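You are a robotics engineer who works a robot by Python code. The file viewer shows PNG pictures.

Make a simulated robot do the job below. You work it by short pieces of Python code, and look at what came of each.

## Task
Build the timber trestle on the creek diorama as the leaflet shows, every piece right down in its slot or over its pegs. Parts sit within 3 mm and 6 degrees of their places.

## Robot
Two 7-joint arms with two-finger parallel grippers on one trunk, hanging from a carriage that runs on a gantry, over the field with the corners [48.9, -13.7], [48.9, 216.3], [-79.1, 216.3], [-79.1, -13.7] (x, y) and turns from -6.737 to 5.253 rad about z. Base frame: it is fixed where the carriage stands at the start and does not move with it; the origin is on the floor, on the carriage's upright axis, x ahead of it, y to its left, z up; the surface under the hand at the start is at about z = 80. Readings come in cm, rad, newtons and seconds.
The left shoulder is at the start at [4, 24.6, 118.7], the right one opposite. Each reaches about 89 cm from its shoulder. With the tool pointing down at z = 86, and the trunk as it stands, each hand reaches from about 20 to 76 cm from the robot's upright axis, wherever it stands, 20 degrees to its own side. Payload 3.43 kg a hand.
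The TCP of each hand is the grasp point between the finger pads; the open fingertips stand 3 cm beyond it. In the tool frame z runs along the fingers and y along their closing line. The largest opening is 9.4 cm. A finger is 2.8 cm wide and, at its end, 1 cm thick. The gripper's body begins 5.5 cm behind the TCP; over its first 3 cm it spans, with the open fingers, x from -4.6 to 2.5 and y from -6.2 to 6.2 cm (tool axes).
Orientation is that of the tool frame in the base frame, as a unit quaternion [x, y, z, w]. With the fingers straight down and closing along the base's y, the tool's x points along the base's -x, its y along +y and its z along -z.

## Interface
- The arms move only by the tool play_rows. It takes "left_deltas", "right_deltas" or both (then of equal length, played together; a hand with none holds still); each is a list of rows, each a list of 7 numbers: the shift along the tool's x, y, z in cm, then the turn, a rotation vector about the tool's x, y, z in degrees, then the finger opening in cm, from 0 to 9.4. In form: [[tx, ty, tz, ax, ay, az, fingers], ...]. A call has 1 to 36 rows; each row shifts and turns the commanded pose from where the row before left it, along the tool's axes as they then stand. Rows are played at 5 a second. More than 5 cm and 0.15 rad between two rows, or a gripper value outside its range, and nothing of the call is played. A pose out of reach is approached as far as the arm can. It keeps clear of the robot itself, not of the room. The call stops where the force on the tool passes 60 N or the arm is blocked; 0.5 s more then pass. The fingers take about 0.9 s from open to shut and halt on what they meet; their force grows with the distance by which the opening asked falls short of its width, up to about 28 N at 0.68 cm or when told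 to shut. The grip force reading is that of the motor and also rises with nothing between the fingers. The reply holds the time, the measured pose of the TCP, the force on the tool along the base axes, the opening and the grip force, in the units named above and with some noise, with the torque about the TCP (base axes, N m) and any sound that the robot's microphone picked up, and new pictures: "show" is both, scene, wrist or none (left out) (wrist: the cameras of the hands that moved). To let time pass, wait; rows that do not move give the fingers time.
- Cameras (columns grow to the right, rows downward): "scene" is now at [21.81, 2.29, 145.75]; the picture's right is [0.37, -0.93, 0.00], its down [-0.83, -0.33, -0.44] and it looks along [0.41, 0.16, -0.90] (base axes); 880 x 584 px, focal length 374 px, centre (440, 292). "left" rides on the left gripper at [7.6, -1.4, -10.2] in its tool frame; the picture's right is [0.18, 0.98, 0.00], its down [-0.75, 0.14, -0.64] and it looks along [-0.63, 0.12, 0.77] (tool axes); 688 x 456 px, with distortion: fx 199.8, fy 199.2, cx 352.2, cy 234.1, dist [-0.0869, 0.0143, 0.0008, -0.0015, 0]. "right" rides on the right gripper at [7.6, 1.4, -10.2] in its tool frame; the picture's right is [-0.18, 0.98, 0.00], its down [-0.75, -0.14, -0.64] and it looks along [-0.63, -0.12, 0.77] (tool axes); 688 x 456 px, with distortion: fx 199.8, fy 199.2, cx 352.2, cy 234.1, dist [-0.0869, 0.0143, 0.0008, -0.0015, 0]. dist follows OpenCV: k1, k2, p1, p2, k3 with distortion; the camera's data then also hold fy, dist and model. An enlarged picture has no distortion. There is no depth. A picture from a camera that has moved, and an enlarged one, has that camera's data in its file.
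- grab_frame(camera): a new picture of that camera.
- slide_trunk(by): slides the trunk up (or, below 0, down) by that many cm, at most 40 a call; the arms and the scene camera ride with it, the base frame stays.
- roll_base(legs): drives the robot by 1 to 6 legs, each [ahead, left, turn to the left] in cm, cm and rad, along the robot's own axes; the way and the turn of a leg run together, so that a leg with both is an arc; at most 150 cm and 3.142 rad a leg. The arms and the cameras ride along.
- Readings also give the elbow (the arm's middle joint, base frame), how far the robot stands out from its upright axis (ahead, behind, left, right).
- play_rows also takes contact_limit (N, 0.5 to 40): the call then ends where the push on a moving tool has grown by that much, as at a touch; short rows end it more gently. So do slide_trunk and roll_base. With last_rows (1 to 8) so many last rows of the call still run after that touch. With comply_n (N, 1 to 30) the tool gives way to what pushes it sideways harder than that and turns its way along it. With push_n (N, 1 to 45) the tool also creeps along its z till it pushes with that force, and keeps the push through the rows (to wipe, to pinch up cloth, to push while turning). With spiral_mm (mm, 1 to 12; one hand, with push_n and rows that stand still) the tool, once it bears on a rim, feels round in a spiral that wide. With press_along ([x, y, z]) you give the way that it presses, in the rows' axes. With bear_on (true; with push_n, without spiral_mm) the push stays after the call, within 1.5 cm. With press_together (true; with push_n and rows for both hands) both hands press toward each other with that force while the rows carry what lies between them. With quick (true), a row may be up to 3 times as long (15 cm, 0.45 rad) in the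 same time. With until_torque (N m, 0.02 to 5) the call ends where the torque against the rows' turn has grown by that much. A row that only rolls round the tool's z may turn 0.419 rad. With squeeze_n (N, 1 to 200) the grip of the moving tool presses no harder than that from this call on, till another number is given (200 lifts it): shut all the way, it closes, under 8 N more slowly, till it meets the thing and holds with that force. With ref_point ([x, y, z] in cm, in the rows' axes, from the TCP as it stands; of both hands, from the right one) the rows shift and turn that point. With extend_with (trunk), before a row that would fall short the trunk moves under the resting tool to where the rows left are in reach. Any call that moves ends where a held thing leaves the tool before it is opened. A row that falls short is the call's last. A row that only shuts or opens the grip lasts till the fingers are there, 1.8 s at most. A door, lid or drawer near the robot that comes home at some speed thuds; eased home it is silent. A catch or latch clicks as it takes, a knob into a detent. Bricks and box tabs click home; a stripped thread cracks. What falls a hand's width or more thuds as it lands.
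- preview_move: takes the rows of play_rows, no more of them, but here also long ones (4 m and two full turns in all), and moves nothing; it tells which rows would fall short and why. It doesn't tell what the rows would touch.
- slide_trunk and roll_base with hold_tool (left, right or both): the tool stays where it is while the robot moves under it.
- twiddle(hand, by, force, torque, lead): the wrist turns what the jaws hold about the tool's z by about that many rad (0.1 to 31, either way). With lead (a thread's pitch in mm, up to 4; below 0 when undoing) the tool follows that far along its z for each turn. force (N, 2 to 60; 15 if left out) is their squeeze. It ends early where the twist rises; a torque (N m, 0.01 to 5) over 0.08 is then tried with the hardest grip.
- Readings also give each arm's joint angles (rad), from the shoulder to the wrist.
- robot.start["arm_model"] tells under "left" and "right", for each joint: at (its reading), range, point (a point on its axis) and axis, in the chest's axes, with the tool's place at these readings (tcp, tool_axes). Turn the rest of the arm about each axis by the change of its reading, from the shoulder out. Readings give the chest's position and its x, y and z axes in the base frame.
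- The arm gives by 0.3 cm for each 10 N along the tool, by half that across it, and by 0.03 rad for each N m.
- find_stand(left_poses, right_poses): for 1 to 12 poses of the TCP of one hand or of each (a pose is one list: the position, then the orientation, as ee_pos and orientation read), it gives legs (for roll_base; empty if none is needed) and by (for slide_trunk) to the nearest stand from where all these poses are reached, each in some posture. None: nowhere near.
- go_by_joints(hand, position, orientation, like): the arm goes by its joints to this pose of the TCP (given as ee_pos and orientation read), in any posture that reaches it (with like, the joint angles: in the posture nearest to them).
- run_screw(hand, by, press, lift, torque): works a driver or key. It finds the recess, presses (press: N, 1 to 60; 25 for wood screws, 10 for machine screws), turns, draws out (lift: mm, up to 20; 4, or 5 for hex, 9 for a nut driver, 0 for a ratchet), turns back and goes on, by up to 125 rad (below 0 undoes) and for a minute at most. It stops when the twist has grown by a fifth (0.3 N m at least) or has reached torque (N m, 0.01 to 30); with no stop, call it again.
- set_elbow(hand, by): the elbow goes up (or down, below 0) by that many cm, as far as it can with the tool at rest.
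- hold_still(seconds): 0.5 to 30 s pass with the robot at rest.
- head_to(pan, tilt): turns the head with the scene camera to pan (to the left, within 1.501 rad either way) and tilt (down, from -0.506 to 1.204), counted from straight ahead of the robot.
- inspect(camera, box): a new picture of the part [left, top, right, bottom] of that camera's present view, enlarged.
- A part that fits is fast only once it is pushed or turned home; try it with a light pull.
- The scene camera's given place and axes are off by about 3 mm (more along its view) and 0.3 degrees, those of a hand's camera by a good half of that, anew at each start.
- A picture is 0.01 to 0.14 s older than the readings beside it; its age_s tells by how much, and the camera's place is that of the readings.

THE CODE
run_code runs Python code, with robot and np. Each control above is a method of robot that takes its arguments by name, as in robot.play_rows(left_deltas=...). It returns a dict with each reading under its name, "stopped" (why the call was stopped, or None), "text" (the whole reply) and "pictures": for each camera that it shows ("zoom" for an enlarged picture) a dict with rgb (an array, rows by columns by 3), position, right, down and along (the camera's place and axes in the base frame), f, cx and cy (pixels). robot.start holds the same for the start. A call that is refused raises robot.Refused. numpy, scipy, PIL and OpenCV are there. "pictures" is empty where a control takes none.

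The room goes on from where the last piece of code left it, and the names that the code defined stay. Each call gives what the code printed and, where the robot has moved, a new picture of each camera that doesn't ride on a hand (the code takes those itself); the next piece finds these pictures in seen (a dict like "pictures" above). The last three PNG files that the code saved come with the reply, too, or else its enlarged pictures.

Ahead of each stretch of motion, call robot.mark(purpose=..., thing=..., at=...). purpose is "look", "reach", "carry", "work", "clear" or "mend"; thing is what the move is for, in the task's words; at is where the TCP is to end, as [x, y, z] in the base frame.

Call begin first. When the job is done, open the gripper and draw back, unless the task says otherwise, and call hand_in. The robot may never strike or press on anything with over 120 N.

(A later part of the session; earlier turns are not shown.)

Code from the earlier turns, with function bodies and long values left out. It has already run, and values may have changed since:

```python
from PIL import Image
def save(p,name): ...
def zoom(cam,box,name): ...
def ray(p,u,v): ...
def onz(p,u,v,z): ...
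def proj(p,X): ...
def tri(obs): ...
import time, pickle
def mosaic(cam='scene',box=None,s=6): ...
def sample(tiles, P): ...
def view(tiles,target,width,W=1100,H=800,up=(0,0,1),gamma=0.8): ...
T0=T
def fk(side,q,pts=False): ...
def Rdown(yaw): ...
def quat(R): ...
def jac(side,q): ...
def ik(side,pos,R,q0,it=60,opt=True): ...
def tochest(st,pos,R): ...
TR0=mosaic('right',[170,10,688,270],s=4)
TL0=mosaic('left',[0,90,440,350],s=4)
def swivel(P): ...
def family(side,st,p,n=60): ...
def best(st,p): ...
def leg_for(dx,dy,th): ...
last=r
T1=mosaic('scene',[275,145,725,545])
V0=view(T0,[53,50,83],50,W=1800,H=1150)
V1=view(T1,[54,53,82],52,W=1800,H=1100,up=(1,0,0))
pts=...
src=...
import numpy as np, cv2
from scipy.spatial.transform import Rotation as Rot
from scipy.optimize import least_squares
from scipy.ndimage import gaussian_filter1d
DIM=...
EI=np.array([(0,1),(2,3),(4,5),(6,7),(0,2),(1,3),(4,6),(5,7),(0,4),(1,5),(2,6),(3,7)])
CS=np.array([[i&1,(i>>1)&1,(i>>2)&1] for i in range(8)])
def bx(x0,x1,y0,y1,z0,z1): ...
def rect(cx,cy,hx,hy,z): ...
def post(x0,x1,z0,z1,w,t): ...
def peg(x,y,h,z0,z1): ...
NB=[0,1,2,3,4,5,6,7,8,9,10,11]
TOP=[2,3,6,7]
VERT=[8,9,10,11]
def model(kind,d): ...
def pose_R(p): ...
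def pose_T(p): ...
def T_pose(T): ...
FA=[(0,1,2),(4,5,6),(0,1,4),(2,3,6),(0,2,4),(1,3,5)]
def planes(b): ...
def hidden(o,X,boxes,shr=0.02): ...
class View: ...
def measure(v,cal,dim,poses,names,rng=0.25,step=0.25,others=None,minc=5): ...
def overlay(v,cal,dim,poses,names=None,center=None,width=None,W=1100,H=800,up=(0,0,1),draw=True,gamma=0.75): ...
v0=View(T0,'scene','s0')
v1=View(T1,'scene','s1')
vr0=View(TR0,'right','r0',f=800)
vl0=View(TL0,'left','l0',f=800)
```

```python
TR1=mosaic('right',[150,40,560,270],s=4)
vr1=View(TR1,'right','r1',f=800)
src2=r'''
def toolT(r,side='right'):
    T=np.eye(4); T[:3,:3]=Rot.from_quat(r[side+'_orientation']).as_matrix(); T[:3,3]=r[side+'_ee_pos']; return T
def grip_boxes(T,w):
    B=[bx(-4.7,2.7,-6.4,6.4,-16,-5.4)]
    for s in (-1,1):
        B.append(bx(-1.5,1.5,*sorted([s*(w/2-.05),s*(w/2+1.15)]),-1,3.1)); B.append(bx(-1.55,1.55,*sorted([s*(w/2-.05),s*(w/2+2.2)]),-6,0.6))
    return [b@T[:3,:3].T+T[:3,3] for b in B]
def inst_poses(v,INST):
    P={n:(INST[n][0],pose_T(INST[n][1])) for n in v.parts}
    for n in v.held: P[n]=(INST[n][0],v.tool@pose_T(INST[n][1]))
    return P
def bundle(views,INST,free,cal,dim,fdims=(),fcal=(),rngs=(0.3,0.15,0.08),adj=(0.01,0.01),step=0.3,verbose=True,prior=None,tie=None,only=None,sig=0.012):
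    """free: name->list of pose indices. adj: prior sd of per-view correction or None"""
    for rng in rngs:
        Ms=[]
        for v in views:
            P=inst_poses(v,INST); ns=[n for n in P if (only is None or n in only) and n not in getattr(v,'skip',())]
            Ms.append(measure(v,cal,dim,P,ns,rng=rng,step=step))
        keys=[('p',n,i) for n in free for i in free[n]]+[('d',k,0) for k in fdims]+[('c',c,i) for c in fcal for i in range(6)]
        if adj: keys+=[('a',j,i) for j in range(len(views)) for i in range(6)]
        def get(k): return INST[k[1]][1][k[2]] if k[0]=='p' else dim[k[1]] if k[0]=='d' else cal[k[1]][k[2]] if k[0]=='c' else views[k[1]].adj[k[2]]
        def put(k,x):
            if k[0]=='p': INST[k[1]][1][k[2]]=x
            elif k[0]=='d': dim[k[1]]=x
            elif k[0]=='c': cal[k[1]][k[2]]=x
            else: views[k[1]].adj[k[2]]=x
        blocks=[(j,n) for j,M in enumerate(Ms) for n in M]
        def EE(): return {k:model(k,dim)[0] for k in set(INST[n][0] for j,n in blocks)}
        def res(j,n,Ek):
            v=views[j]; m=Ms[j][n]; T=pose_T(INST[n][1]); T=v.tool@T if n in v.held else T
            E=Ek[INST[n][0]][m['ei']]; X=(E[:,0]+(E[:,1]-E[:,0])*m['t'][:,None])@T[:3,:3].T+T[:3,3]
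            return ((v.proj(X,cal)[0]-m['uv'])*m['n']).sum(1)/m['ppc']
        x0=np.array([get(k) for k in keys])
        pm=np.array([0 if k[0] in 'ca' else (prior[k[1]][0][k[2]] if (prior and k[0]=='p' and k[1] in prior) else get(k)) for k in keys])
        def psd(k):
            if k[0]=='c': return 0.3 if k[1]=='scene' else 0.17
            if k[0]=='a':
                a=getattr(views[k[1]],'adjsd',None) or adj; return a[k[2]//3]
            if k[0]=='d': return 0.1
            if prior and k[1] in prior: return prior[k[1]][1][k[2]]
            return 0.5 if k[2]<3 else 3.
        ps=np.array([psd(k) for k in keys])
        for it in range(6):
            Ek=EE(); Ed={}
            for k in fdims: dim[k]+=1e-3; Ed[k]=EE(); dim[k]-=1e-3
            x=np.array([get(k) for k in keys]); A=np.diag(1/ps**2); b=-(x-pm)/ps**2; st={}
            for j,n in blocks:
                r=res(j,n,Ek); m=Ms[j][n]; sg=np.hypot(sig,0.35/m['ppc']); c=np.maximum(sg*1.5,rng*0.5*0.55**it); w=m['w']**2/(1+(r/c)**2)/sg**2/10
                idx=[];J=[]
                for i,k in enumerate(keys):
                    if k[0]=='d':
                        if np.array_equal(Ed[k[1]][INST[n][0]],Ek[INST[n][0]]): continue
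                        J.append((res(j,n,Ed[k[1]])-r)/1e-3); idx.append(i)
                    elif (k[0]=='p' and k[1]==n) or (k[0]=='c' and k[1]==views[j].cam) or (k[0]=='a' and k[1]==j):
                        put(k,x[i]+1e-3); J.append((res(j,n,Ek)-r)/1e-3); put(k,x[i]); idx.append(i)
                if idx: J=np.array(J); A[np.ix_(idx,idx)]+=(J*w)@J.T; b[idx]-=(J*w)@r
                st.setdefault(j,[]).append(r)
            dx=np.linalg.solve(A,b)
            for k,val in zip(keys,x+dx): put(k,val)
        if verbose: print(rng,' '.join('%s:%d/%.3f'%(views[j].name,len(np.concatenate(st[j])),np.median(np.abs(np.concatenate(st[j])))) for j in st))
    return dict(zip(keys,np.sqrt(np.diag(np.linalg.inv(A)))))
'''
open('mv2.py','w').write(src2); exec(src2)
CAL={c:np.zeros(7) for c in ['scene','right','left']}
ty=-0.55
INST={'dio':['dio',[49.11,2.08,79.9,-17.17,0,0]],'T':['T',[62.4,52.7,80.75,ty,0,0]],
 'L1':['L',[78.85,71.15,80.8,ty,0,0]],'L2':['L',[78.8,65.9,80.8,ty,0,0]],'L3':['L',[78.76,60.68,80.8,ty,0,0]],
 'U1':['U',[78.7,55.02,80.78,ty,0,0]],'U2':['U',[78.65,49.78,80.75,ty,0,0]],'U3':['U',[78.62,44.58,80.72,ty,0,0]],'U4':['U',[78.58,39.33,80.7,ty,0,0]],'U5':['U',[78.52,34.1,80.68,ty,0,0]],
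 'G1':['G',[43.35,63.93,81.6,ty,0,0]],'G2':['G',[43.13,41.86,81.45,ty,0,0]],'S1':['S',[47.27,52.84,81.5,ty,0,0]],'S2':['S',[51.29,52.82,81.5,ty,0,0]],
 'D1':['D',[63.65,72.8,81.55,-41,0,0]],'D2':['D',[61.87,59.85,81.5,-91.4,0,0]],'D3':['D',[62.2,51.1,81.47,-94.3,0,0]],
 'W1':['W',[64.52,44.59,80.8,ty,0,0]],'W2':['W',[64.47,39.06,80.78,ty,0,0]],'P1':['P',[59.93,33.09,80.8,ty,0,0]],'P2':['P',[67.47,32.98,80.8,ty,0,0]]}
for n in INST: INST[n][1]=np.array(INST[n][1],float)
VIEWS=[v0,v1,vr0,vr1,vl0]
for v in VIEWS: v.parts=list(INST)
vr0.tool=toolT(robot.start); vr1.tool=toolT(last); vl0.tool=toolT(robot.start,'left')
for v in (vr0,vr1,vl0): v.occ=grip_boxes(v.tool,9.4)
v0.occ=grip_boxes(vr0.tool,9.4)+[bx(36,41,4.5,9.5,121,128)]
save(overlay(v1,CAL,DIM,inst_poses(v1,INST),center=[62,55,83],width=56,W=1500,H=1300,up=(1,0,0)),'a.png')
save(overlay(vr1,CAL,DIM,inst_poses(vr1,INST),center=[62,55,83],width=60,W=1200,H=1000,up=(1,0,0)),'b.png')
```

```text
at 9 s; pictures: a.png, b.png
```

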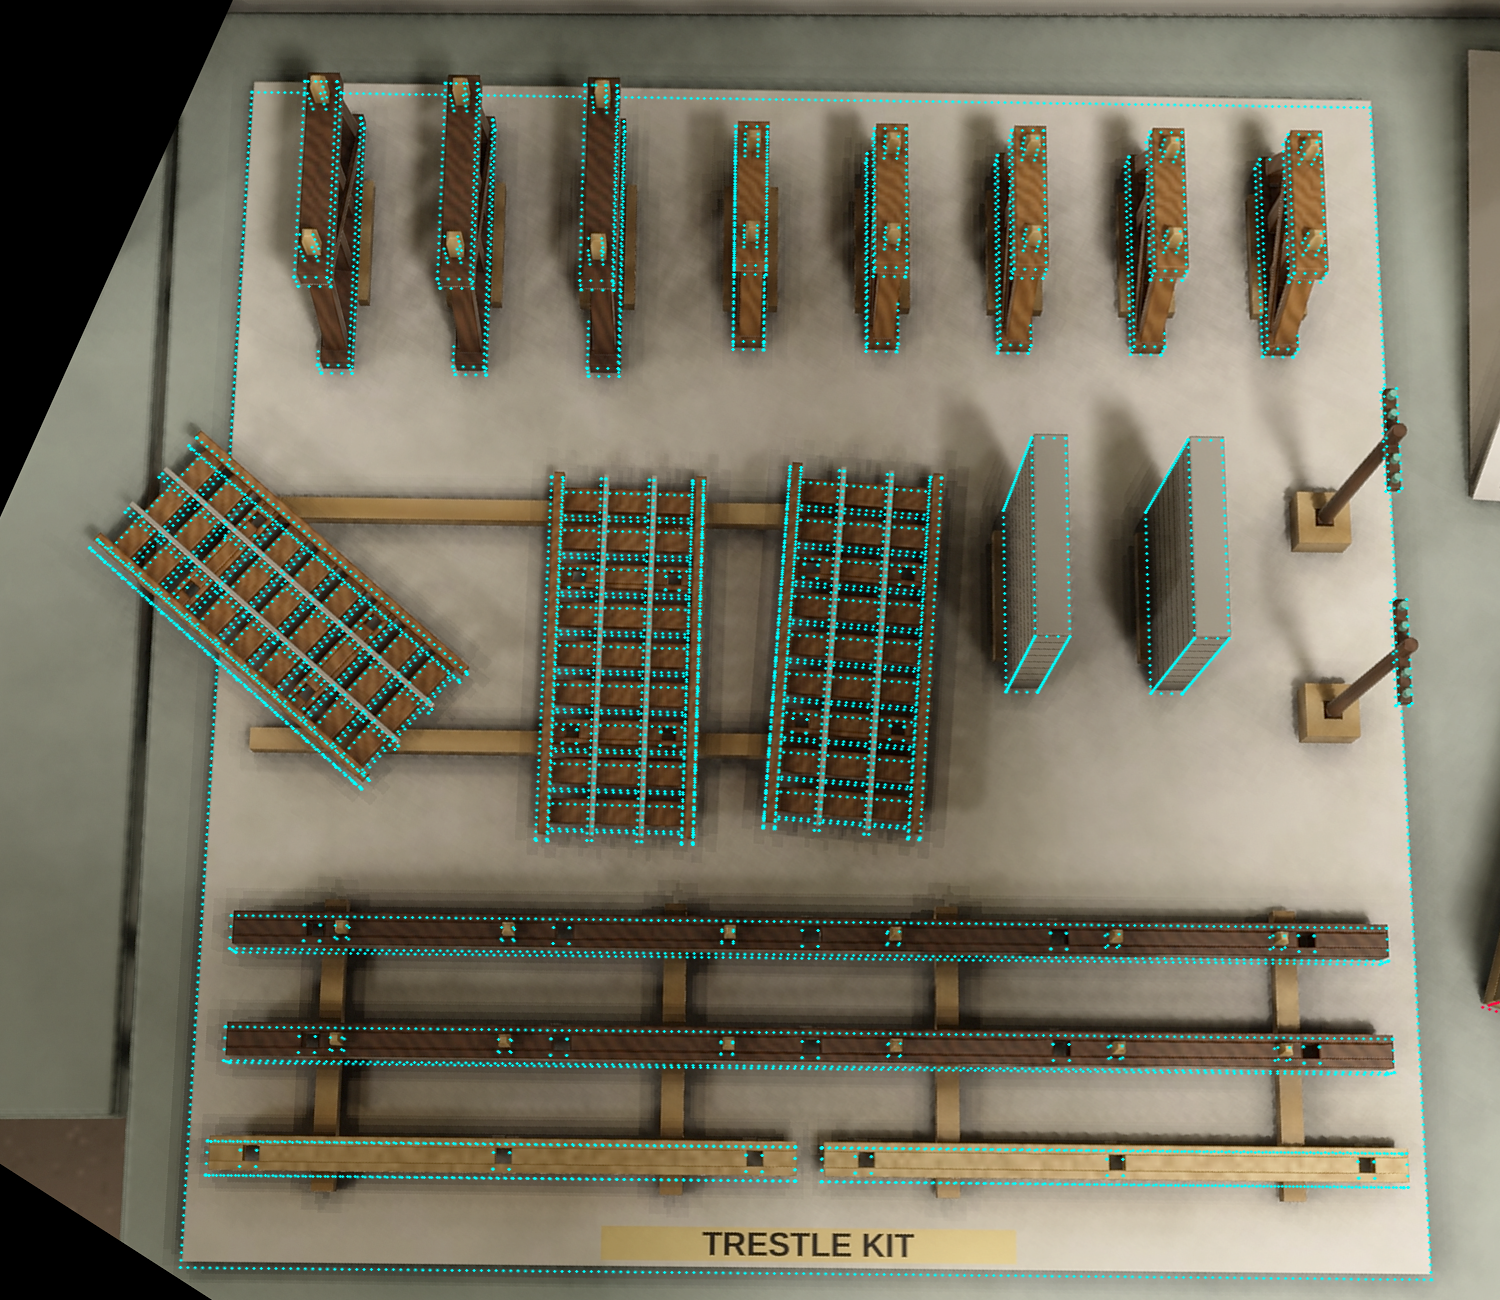

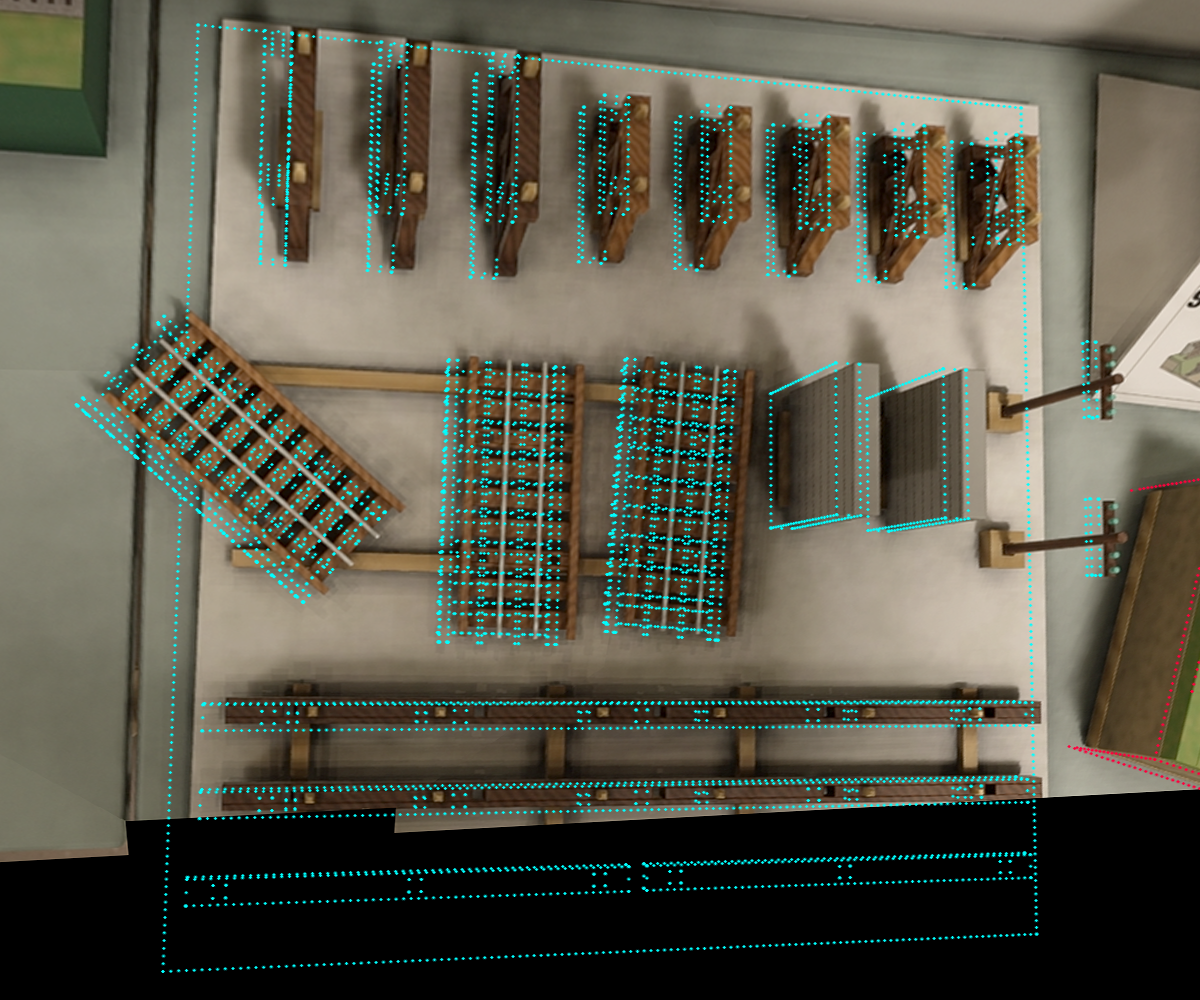

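```python
def vgeom(o,target,width,W,H,up=(0,0,1)):
    o=np.array(o,float); a=np.array(target,float)-o; D=np.linalg.norm(a); a/=D
    r=np.cross(a,up); r/=np.linalg.norm(r); return dict(position=o,right=r,down=np.cross(a,r),along=a,f=W*D/width,cx=W/2,cy=H/2)
def topix(v,g,u,w,half=0.0):
    o,d=ray(g,u,w); c=v.R@d; return c[:2]/c[2]*v.f+v.c+half
gA0=vgeom(v0.pos,[49,2,85],62,1700,900,(0.95,-0.3,0)); gA1=vgeom(v1.pos,[49,3,85],56,1700,900,(0.95,-0.3,0))
gB0=vgeom(v0.pos,[53,50,83],50,1800,1150); gB1=vgeom(v1.pos,[54,53,82],52,1800,1100,(1,0,0))
gC0=vgeom(v0.pos,[74,52,85],36,1700,1150); gC1=vgeom(v1.pos,[75,52,85],46,1700,620,(1,0,0)); gR1=vgeom(vr1.pos,[62,55,83],60,1200,1000,(1,0,0))
OB={}
def ob(n,v,uv): OB.setdefault(n,[]).append((v,np.array(uv,float)))
A=dict(s2_FL=((830,638),(791,627)),s2_BR=((886,351),(849,299)),s3_FR=((1138,626),(1075,653)),s1_BL=((605,366),(549,256)),pL=((264,305),(278,138)),pR=((1453,229),(1433,327)),c_FL=((147,655),(173,584)),c_FR=((1592,598),(1506,706)),c_BR=((1522,187),(1486,296)),fR_FL=((1358,510),(1354,601)))
for k,(a,b) in A.items(): ob(k,v0,topix(v0,gA0,*a,.5)); ob(k,v1,topix(v1,gA1,*b,.5))
for k,(a,b) in pts.items():
    if k in 'G1h1 G1h3 G2h1 G2h2 S1h1 S1h3 S1h5 S2h1 S2h3 S2h5 D2gFL D2gBR W1FR W2FR P1top P1hole P2hole trayFL'.split(): ob(k,v0,topix(v0,gB0,*a,.5)); ob(k,v1,topix(v1,gB1,*b,.5))
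for k,(a,b) in dict(L3sillFRb=((570,569),(555,402)),L1sillFRb=((271,372),(178,392)),U1capBR=((999,311),(768,59)),U5capFR=((1608,913),(1540,271)),W1BR=((938,717),(1181,495))).items(): ob(k,v0,topix(v0,gC0,*a,.5)); ob(k,v1,topix(v1,gC1,*b,.5))
for k,a in dict(S2h5=(989,712),S1h5=(990,789),W1BR=(879,365),P1top=(1122,537),P1hole=(1007,549),L1sillFRb=(307,262),L3sillFRb=(516,277),U1capBR=(650,97),D2gBR=(584,365),S2h3=(661,712)).items(): ob(k,vr1,topix(vr1,gR1,*a))
for k,a in dict(G2h2=(1161,217),G2h1=(1334,182),G1h3=(1414,166),S1h5=(1017,323),S2h5=(996,394),S1h3=(1333,262),pR=(219,521),c_FL=(936,395),c_FR=(93,272),s2_FL=(560,358),s2_BR=(520,518),s3_FR=(393,335),s1_BL=(654,533),c_BR=(190,538)).items(): ob(k,vr0,np.array(a)*2433/1600)
for k,a in dict(pR=(107,329),G2h2=(1202,382),G2h1=(1326,404),G1h3=(1379,414),s2_FL=(647,292),s2_BR=(620,426),s3_FR=(418,205),s1_BL=(789,476),S1h3=(1343,458)).items(): ob(k,vl0,np.array(a)*1976/1600)
names=list(OB)
def tri_v(obs,cal):
    A=np.zeros((3,3));b=np.zeros(3)
    for v,uv in obs:
        o,R,f=v.campose(cal); d=R.T@np.r_[(uv-v.c)/f,1]; d/=np.linalg.norm(d); M=np.eye(3)-np.outer(d,d); A+=M; b+=M@o
    return np.linalg.solve(A,b)
X0=np.array([tri_v(OB[n][:2],CAL) for n in names])
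def fun(x,adjsd=0.02):
    cal={c:np.r_[x[6*i:6*i+6],0] for i,c in enumerate(['scene','right','left'])}; X=x[18:].reshape(-1,3); r=[]
    for n,P in zip(names,X):
        for v,uv in OB[n]: r.append((v.proj(P,cal)[0]-uv)/2.0)
    return np.r_[np.concatenate(r),x[:6]/0.3,x[6:18]/0.17]
s=least_squares(fun,np.r_[np.zeros(18),X0.ravel()],loss='soft_l1')
print(s.x[:18].reshape(3,6)); r=fun(s.x)[:-18].reshape(-1,2)*2; i=0
for n,P in zip(names,s.x[18:].reshape(-1,3)):
    print(n,P,' '.join('%s(%.0f,%.0f)'%(v.name,*r[i+j]) for j,(v,uv) in enumerate(OB[n]))); i+=len(OB[n])
```

```text
[[ 0.37 -0.28  0.61 -0.1  -0.2  -0.05]
 [-0.27  0.07 -0.08  0.06 -0.2   0.01]
 [-0.36  0.02  0.08  0.05  0.04 -0.1 ]]
s2_FL [44.11  4.57 81.93] s0(0,1) s1(-4,1) r0(0,0) l0(-3,1)
s2_BR [54.39 -0.93 82.34] s0(0,-3) s1(0,1) r0(-1,-0) l0(0,-8)
s3_FR [40.69 -6.   82.34] s0(1,-1) s1(1,0) r0(0,-2) l0(1,0)
s1_BL [57.73  9.68 82.24] s0(-1,1) s1(-0,-0) r0(-1,0) l0(-0,1)
pL [61.37 20.41 88.56] s0(0,-0) s1(0,0)
pR [ 48.4  -20.29  88.7 ] s0(-0,-0) s1(2,0) r0(0,1) l0(1,-0)
c_FL [49.29 26.8  88.57] s0(-2,1) s1(0,-0) r0(-0,3)
c_FR [ 34.92 -18.69  88.49] s0(-1,0) s1(-1,0) r0(-2,1)
c_BR [ 49.12 -23.17  88.57] s0(0,-1) s1(-1,1) r0(-1,-1)
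fR_FL [ 39.93 -13.07  89.07] s0(-1,0) s1(-0,-1)
G1h1 [43.91 71.88 82.47] s0(-0,0) s1(-0,-0)
G1h3 [43.68 53.94 82.49] s0(1,-0) s1(-0,-0) r0(0,-0) l0(0,-0)
G2h1 [43.61 49.97 82.47] s0(0,-0) s1(-0,0) r0(-0,-0) l0(0,0)
G2h2 [43.5  41.01 82.44] s0(1,-0) s1(0,0) r0(0,0) l0(1,-0)
S1h1 [47.83 69.78 83.12] s0(0,-0) s1(0,0)
S1h3 [47.63 51.94 83.01] s0(-1,1) s1(-0,0) r0(-0,1) l0(-4,1)
S1h5 [47.39 33.98 83.06] s0(0,-1) s1(0,0) r1(0,-0) r0(-0,-0)
S2h1 [51.83 69.81 83.02] s0(-0,0) s1(-0,-0)
S2h3 [51.59 51.85 83.07] s0(-1,0) s1(1,-1) r1(1,0)
S2h5 [51.4  33.93 83.06] s0(0,-1) s1(-0,-1) r1(0,0) r0(-0,-3)
D2gFL [55.4  61.87 82.68] s0(0,-0) s1(0,0)
D2gBR [68.98 55.71 82.77] s0(0,-0) s1(0,0) r1(0,-0)
W1FR [61.06 43.13 90.14] s0(-1,1) s1(-0,-1)
W2FR [61.   37.66 90.16] s0(-1,1) s1(-0,-1)
P1top [60.01 32.3  93.02] s0(0,-0) s1(1,1) r1(0,0)
P1hole [60.06 32.31 82.38] s0(0,-1) s1(1,1) r1(1,1)
P2hole [67.5  32.19 82.46] s0(0,-0) s1(0,0)
trayFL [40.18 74.41 81.02] s0(-0,0) s1(-0,-1)
L3sillFRb [73.67 59.04 81.21] s0(0,-0) s1(0,0) r1(1,-0)
L1sillFRb [73.84 69.45 81.14] s0(0,-0) s1(-0,0) r1(-0,-0)
U1capBR [81.49 53.37 87.1 ] s0(0,-0) s1(-0,0) r1(-0,-0)
U5capFR [75.68 32.73 86.86] s0(1,-1) s1(-0,2)
W1BR [68.21 43.05 90.22] s0(-0,-0) s1(1,0) r1(1,1)
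at 9 s; pictures: none, as the robot has not moved
```

```python
for i,c in enumerate(['scene','right','left']): CAL[c][:6]=s.x[6*i:6*i+6]
# map old estimates to the new calibration
from copy import deepcopy
Xn=s.x[18:].reshape(-1,3); Aff=np.linalg.lstsq(np.c_[X0,np.ones(len(X0))],Xn,rcond=None)[0]
for n in INST: INST[n][1][:3]=np.r_[INST[n][1][:3],1]@Aff
INST['dio'][1][2]=80.7; INST['dio'][1][3]=-17.25
for n in INST:
    if n!='dio': INST[n][1][3]-=0.22
for k in DIM:
    if DIM[k]>2: DIM[k]*=0.992
free={n:[0,1,2,3] for n in INST}
for n in ['D1','D2','D3']: free[n]=[0,1,2,3,4,5]
t=time.time()
sd=bundle(VIEWS,INST,free,CAL,DIM,fdims=['Tx','Ty','zs','zk','zf','sp','ky','kx','ke','kt','wy','py'],fcal=['scene','right','left'],rngs=(0.4,0.25))
print(time.time()-t); print(CAL)
for n in INST: print(n,INST[n][1])
save(overlay(v0,CAL,DIM,inst_poses(v0,INST),center=[49,2,85],width=58,W=1700,H=700,up=(0.95,-0.3,0)),'a.png')
save(overlay(v0,CAL,DIM,inst_poses(v0,INST),center=[65,53,84],width=50,W=1700,H=1200),'b.png')
```

```text
0.4 s0:5199/0.026 s1:5964/0.027 r0:4237/0.039 r1:4722/0.044 l0:2407/0.030
0.25 s0:5186/0.021 s1:5961/0.022 r0:4223/0.026 r1:4690/0.036 l0:2592/0.024
7.470710515975952
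{'scene': array([ 0.33, -0.27,  0.43, -0.1 , -0.23,  0.04,  0.  ]), 'right': array([-0.26,  0.16, -0.07, -0.09, -0.22,  0.07,  0.  ]), 'left': array([-0.34, -0.12, -0.06,  0.15, -0.05, -0.02,  0.  ])}
dio [ 49.2    1.79  80.85 -17.47   0.     0.  ]
T [62.71 51.77 81.05 -0.66  0.    0.  ]
L1 [78.89 70.04 80.99 -0.71  0.    0.  ]
L2 [78.81 64.84 81.25 -0.6   0.    0.  ]
L3 [78.74 59.65 81.29 -0.61  0.    0.  ]
U1 [78.67 54.07 81.28 -0.77  0.    0.  ]
U2 [78.61 48.88 81.24 -0.79  0.    0.  ]
U3 [78.57 43.7  81.23 -0.75  0.    0.  ]
U4 [78.49 38.52 81.31 -0.84  0.    0.  ]
U5 [78.44 33.33 81.27 -0.96  0.    0.  ]
G1 [43.68 62.95 81.88 -0.65  0.    0.  ]
G2 [43.44 41.02 81.84 -0.66  0.    0.  ]
S1 [47.55 51.94 81.87 -0.67  0.    0.  ]
S2 [51.54 51.9  81.87 -0.66  0.    0.  ]
D1 [ 63.93  71.71  81.81 -41.36  -0.37   0.17]
D2 [ 62.1   58.86  81.81 -91.57  -0.16   0.35]
D3 [ 62.4   50.18  81.8  -94.39  -0.26   0.55]
W1 [64.6  43.76 81.28 -0.72  0.    0.  ]
W2 [64.53 38.27 81.28 -0.73  0.    0.  ]
P1 [59.98 32.38 81.21 -0.32  0.    0.  ]
P2 [67.48 32.29 81.13 -0.22  0.    0.  ]
at 9 s; pictures: a.png, b.png
```

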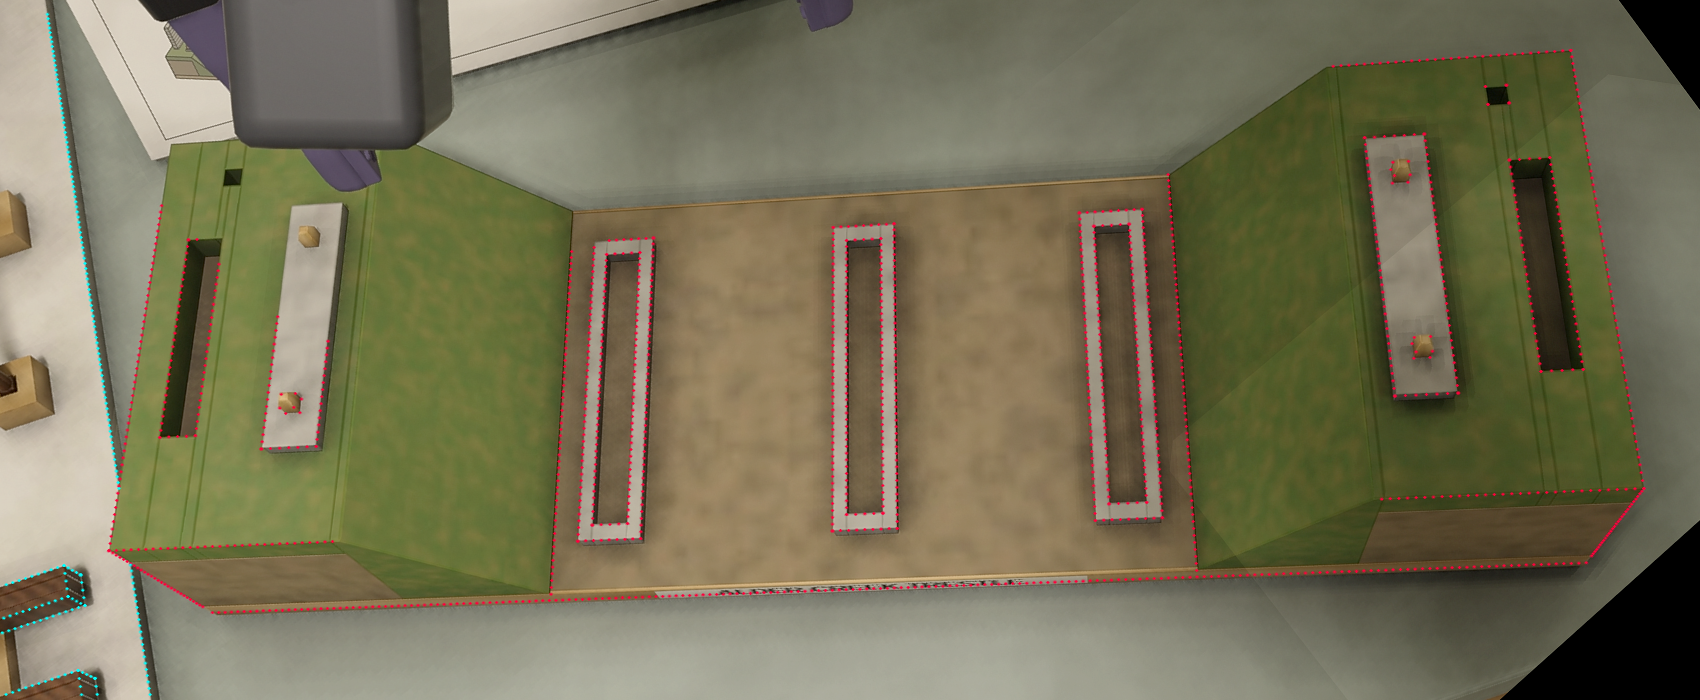

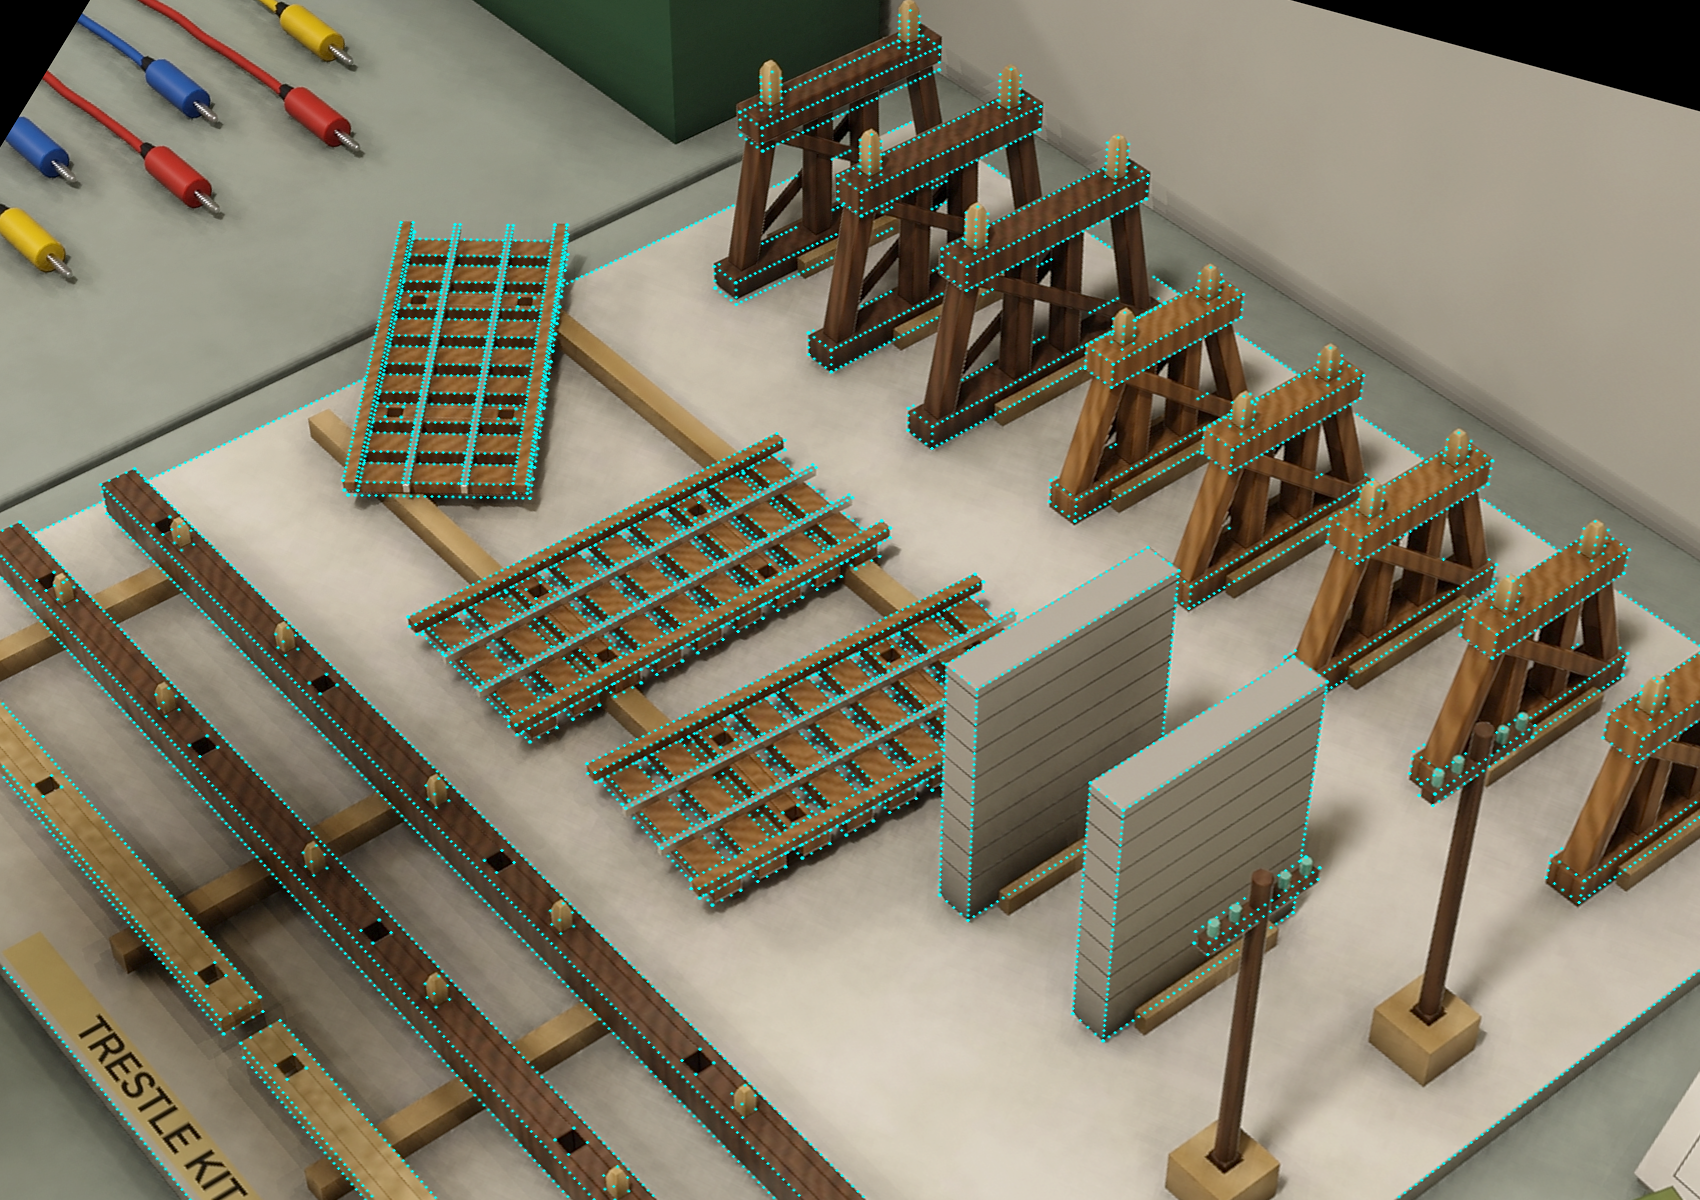

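```python
for v in VIEWS: v.parts=[n for n in INST if n!='T']
free.pop('T',None); INST['L1'][1][2]=81.28
alld=[k for k in DIM if k not in ('Tx','Ty','PH','Pr','fpz','Lph','Uph','Paz','zb')]
sd=bundle(VIEWS,INST,free,CAL,DIM,fdims=alld+['zb'],fcal=['scene','right','left'],rngs=(0.2,0.12,0.08,0.08))
print(CAL)
for n in free: print(n,INST[n][1])
print(' '.join('%s=%.3f'%(k,DIM[k]) for k in DIM))
print([round(sd[('c',c,i)],3) for c in ['scene','right'] for i in range(6)])
save(overlay(v0,CAL,DIM,inst_poses(v0,INST),center=[78,60,85],width=20,W=1400,H=1000),'a.png')
save(overlay(vr0,CAL,DIM,inst_poses(vr0,INST),center=[45,-12,85],width=28,W=1400,H=900,up=(0.95,-0.3,0)),'b.png')
```

```text
0.2 s0:4971/0.010 s1:5671/0.012 r0:4145/0.015 r1:4435/0.024 l0:2499/0.021
0.12 s0:4981/0.009 s1:5720/0.011 r0:4078/0.014 r1:4315/0.022 l0:2401/0.019
0.08 s0:4933/0.009 s1:5608/0.011 r0:4034/0.013 r1:4308/0.022 l0:2379/0.019
0.08 s0:4930/0.009 s1:5604/0.011 r0:4029/0.013 r1:4309/0.022 l0:2379/0.019
{'scene': array([ 0.37, -0.22,  0.48, -0.13, -0.22,  0.04,  0.  ]), 'right': array([-0.3 ,  0.17, -0.03, -0.12, -0.22,  0.06,  0.  ]), 'left': array([-0.43, -0.13, -0.09,  0.17, -0.09, -0.04,  0.  ])}
dio [ 49.2    1.78  80.55 -17.47   0.     0.  ]
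L1 [78.85 69.97 81.28 -0.6   0.    0.  ]
L2 [78.79 64.79 81.26 -0.63  0.    0.  ]
L3 [78.73 59.61 81.25 -0.67  0.    0.  ]
U1 [78.67 54.02 81.16 -0.75  0.    0.  ]
U2 [78.61 48.84 81.15 -0.72  0.    0.  ]
U3 [78.55 43.66 81.14 -0.66  0.    0.  ]
U4 [78.49 38.48 81.14 -0.62  0.    0.  ]
U5 [78.43 33.29 81.13 -0.63  0.    0.  ]
G1 [43.69 62.89 81.95 -0.65  0.    0.  ]
G2 [43.45 40.98 81.92 -0.66  0.    0.  ]
S1 [47.55 51.9  81.99 -0.68  0.    0.  ]
S2 [51.53 51.85 82.   -0.67  0.    0.  ]
D1 [ 63.92  71.64  81.96 -41.47   0.14  -0.32]
D2 [ 62.08  58.8   81.95 -91.68   0.09  -0.01]
D3 [ 62.37  50.13  81.95 -94.47   0.06   0.06]
W1 [64.59 43.72 81.3  -0.67  0.    0.  ]
W2 [64.53 38.23 81.3  -0.68  0.    0.  ]
P1 [59.97 32.3  81.16 -0.58  0.    0.  ]
P2 [67.46 32.2  81.13 -0.35  0.    0.  ]
sp=8.962 zb=1.139 zs=1.800 sox=5.780 soy=1.105 six=5.209 siy=0.616 zk=8.095 kx=7.474 ky=23.897 ke=11.122 kt=16.370 zf=8.696 fx=4.390 fy=0.911 wy=22.099 wsx=3.618 wsy=0.623 px=5.973 py=21.404 ph=0.317 pg=0.253 fpz=0.500 Lsx=5.143 Lt=0.598 Lsh=0.843 Lcx=3.991 LH=6.824 Lch=1.002 Lpx=2.989 Lph=1.300 Usx=3.976 Ut=0.596 Ush=0.920 Ucx=2.787 UH=5.917 Uch=1.011 Upx=1.795 Uph=0.900 Gl=10.483 Gw=0.603 Gh=0.540 Gq=0.277 Sl=20.922 Sw=0.601 Sh=1.092 Sq=0.285 dp=13.964 dh=2.988 Spg=0.202 Dl=6.914 Dw=2.892 Dgw=0.395 Dgz=0.833 Dtz=0.450 Dq=0.252 Dr=0.910 Drw=0.106 Drz=0.742 Dtw=0.450 Dtp=1.493 Wx=3.572 Wt=0.615 WH=8.931 PH=11.706 Pr=0.270 Pax=1.787 Paz=10.813 Paw=0.178 Pah=0.187 Tx=22.943 Ty=22.454
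[np.float64(0.034), np.float64(0.045), np.float64(0.074), np.float64(0.018), np.float64(0.016), np.float64(0.018), np.float64(0.03), np.float64(0.056), np.float64(0.064), np.float64(0.024), np.float64(0.017), np.float64(0.016)]
at 9 s; pictures: a.png, b.png
```

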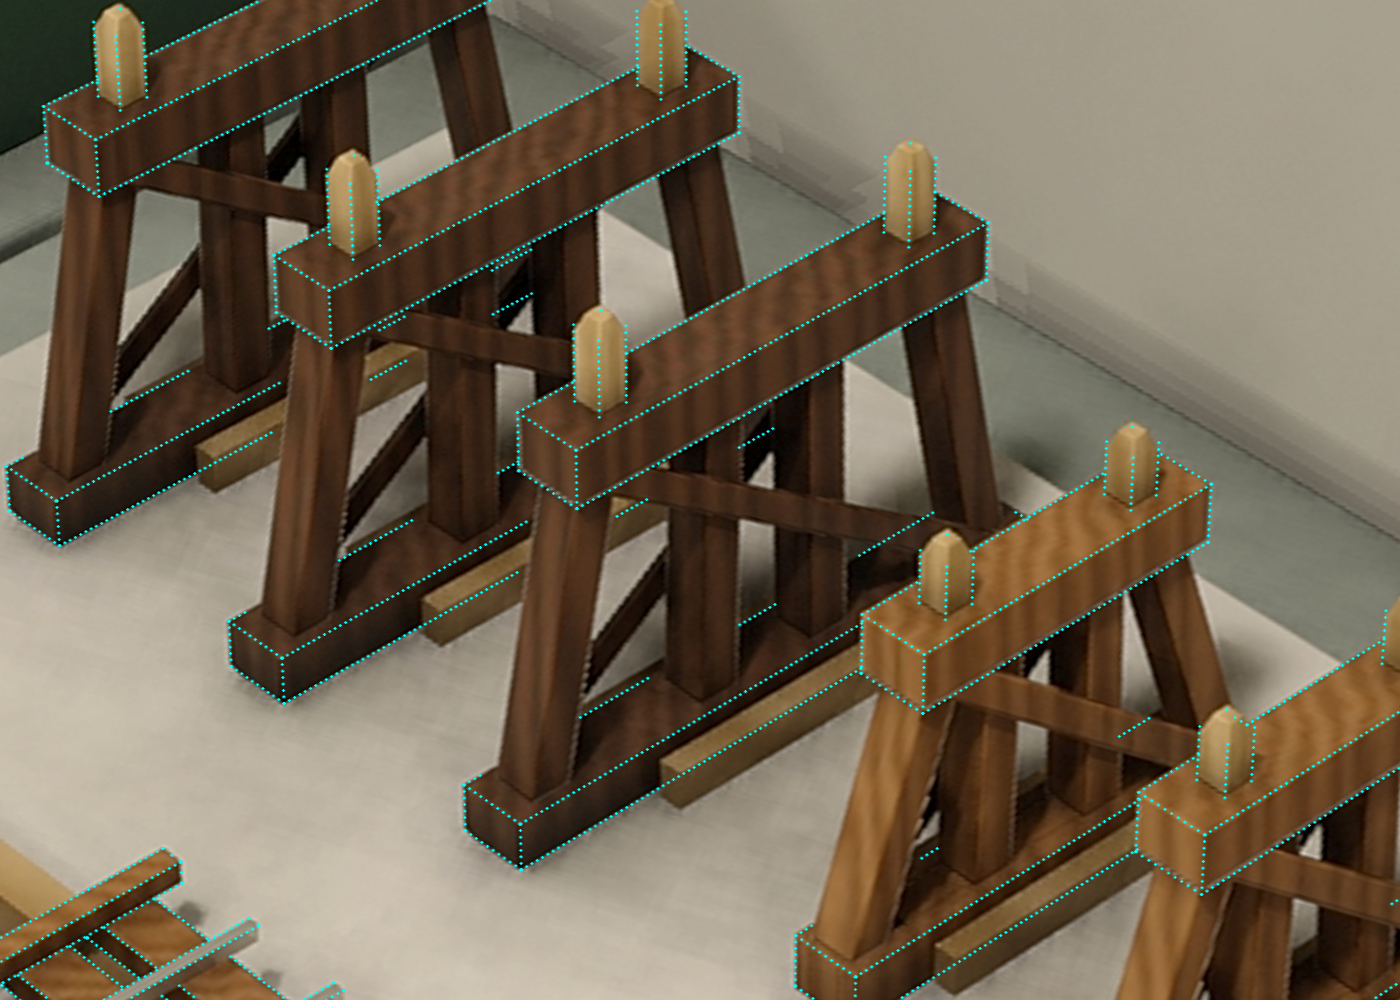

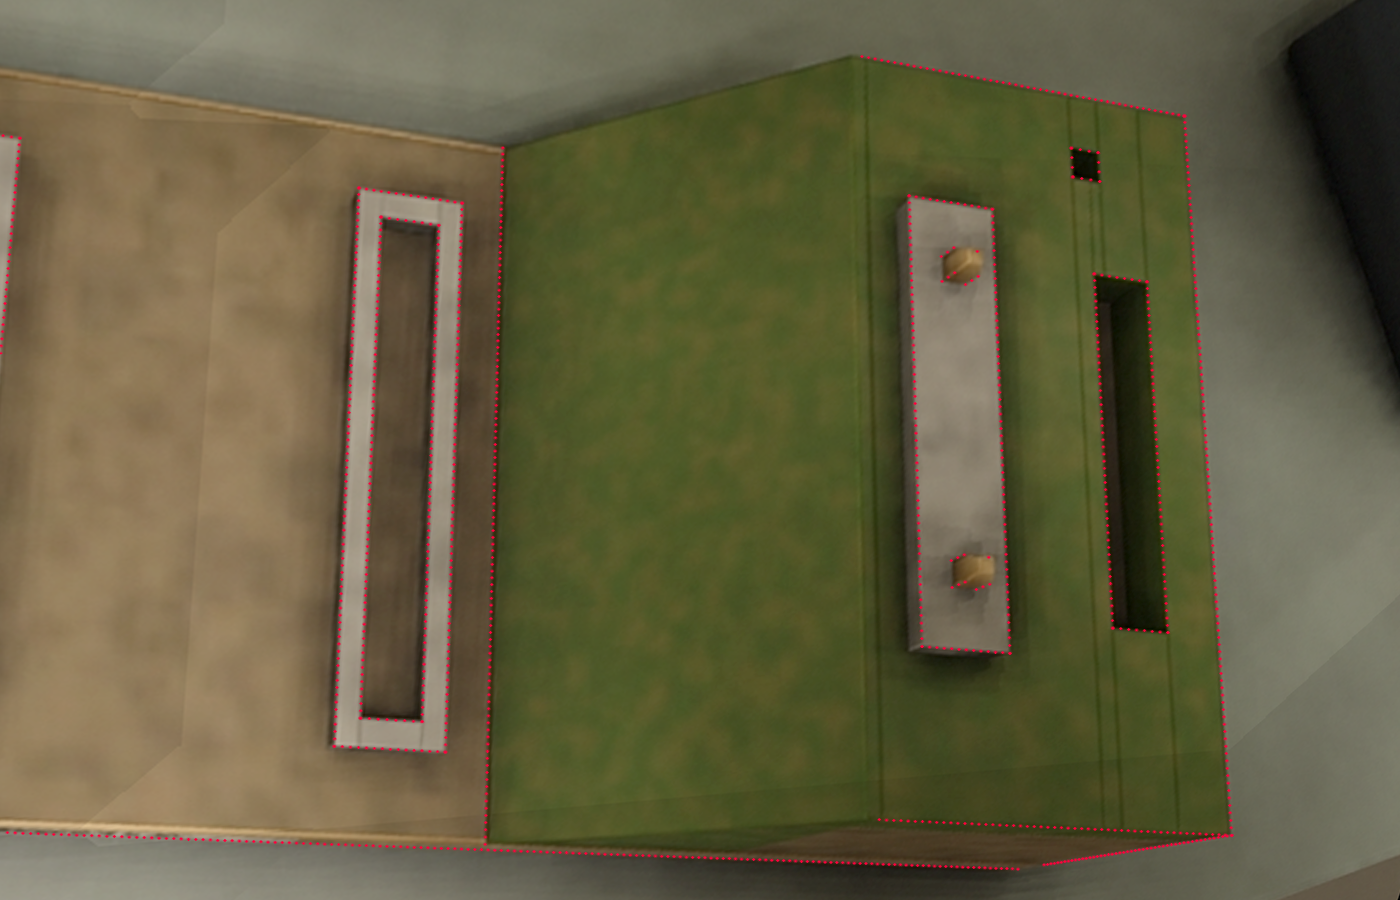

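```python
def grid(ims,nc=2):
    ims=[i['rgb'] if isinstance(i,dict) else i for i in ims]
    while len(ims)%nc: ims.append(np.zeros_like(ims[0]))
    return dict(rgb=np.vstack([np.hstack(ims[i:i+nc]) for i in range(0,len(ims),nc)]))
P=inst_poses(v0,INST)
o=lambda v,c,w,**k: overlay(v,CAL,DIM,P,center=c,width=w,W=600,H=500,draw=False,gamma=0.55,**k)
save(grid([o(v0,[73.8,59.6,81.7],4),o(v0,[61.2,38.3,81.7],4),o(v0,[60,32.3,82.2],4),o(v0,[74.6,54,81.7],4),o(v0,[60,32.3,92],5),o(vr0,[60,32.3,82.2],5)],3),'a.png')
```

```text
at 9 s; pictures: a.png
```

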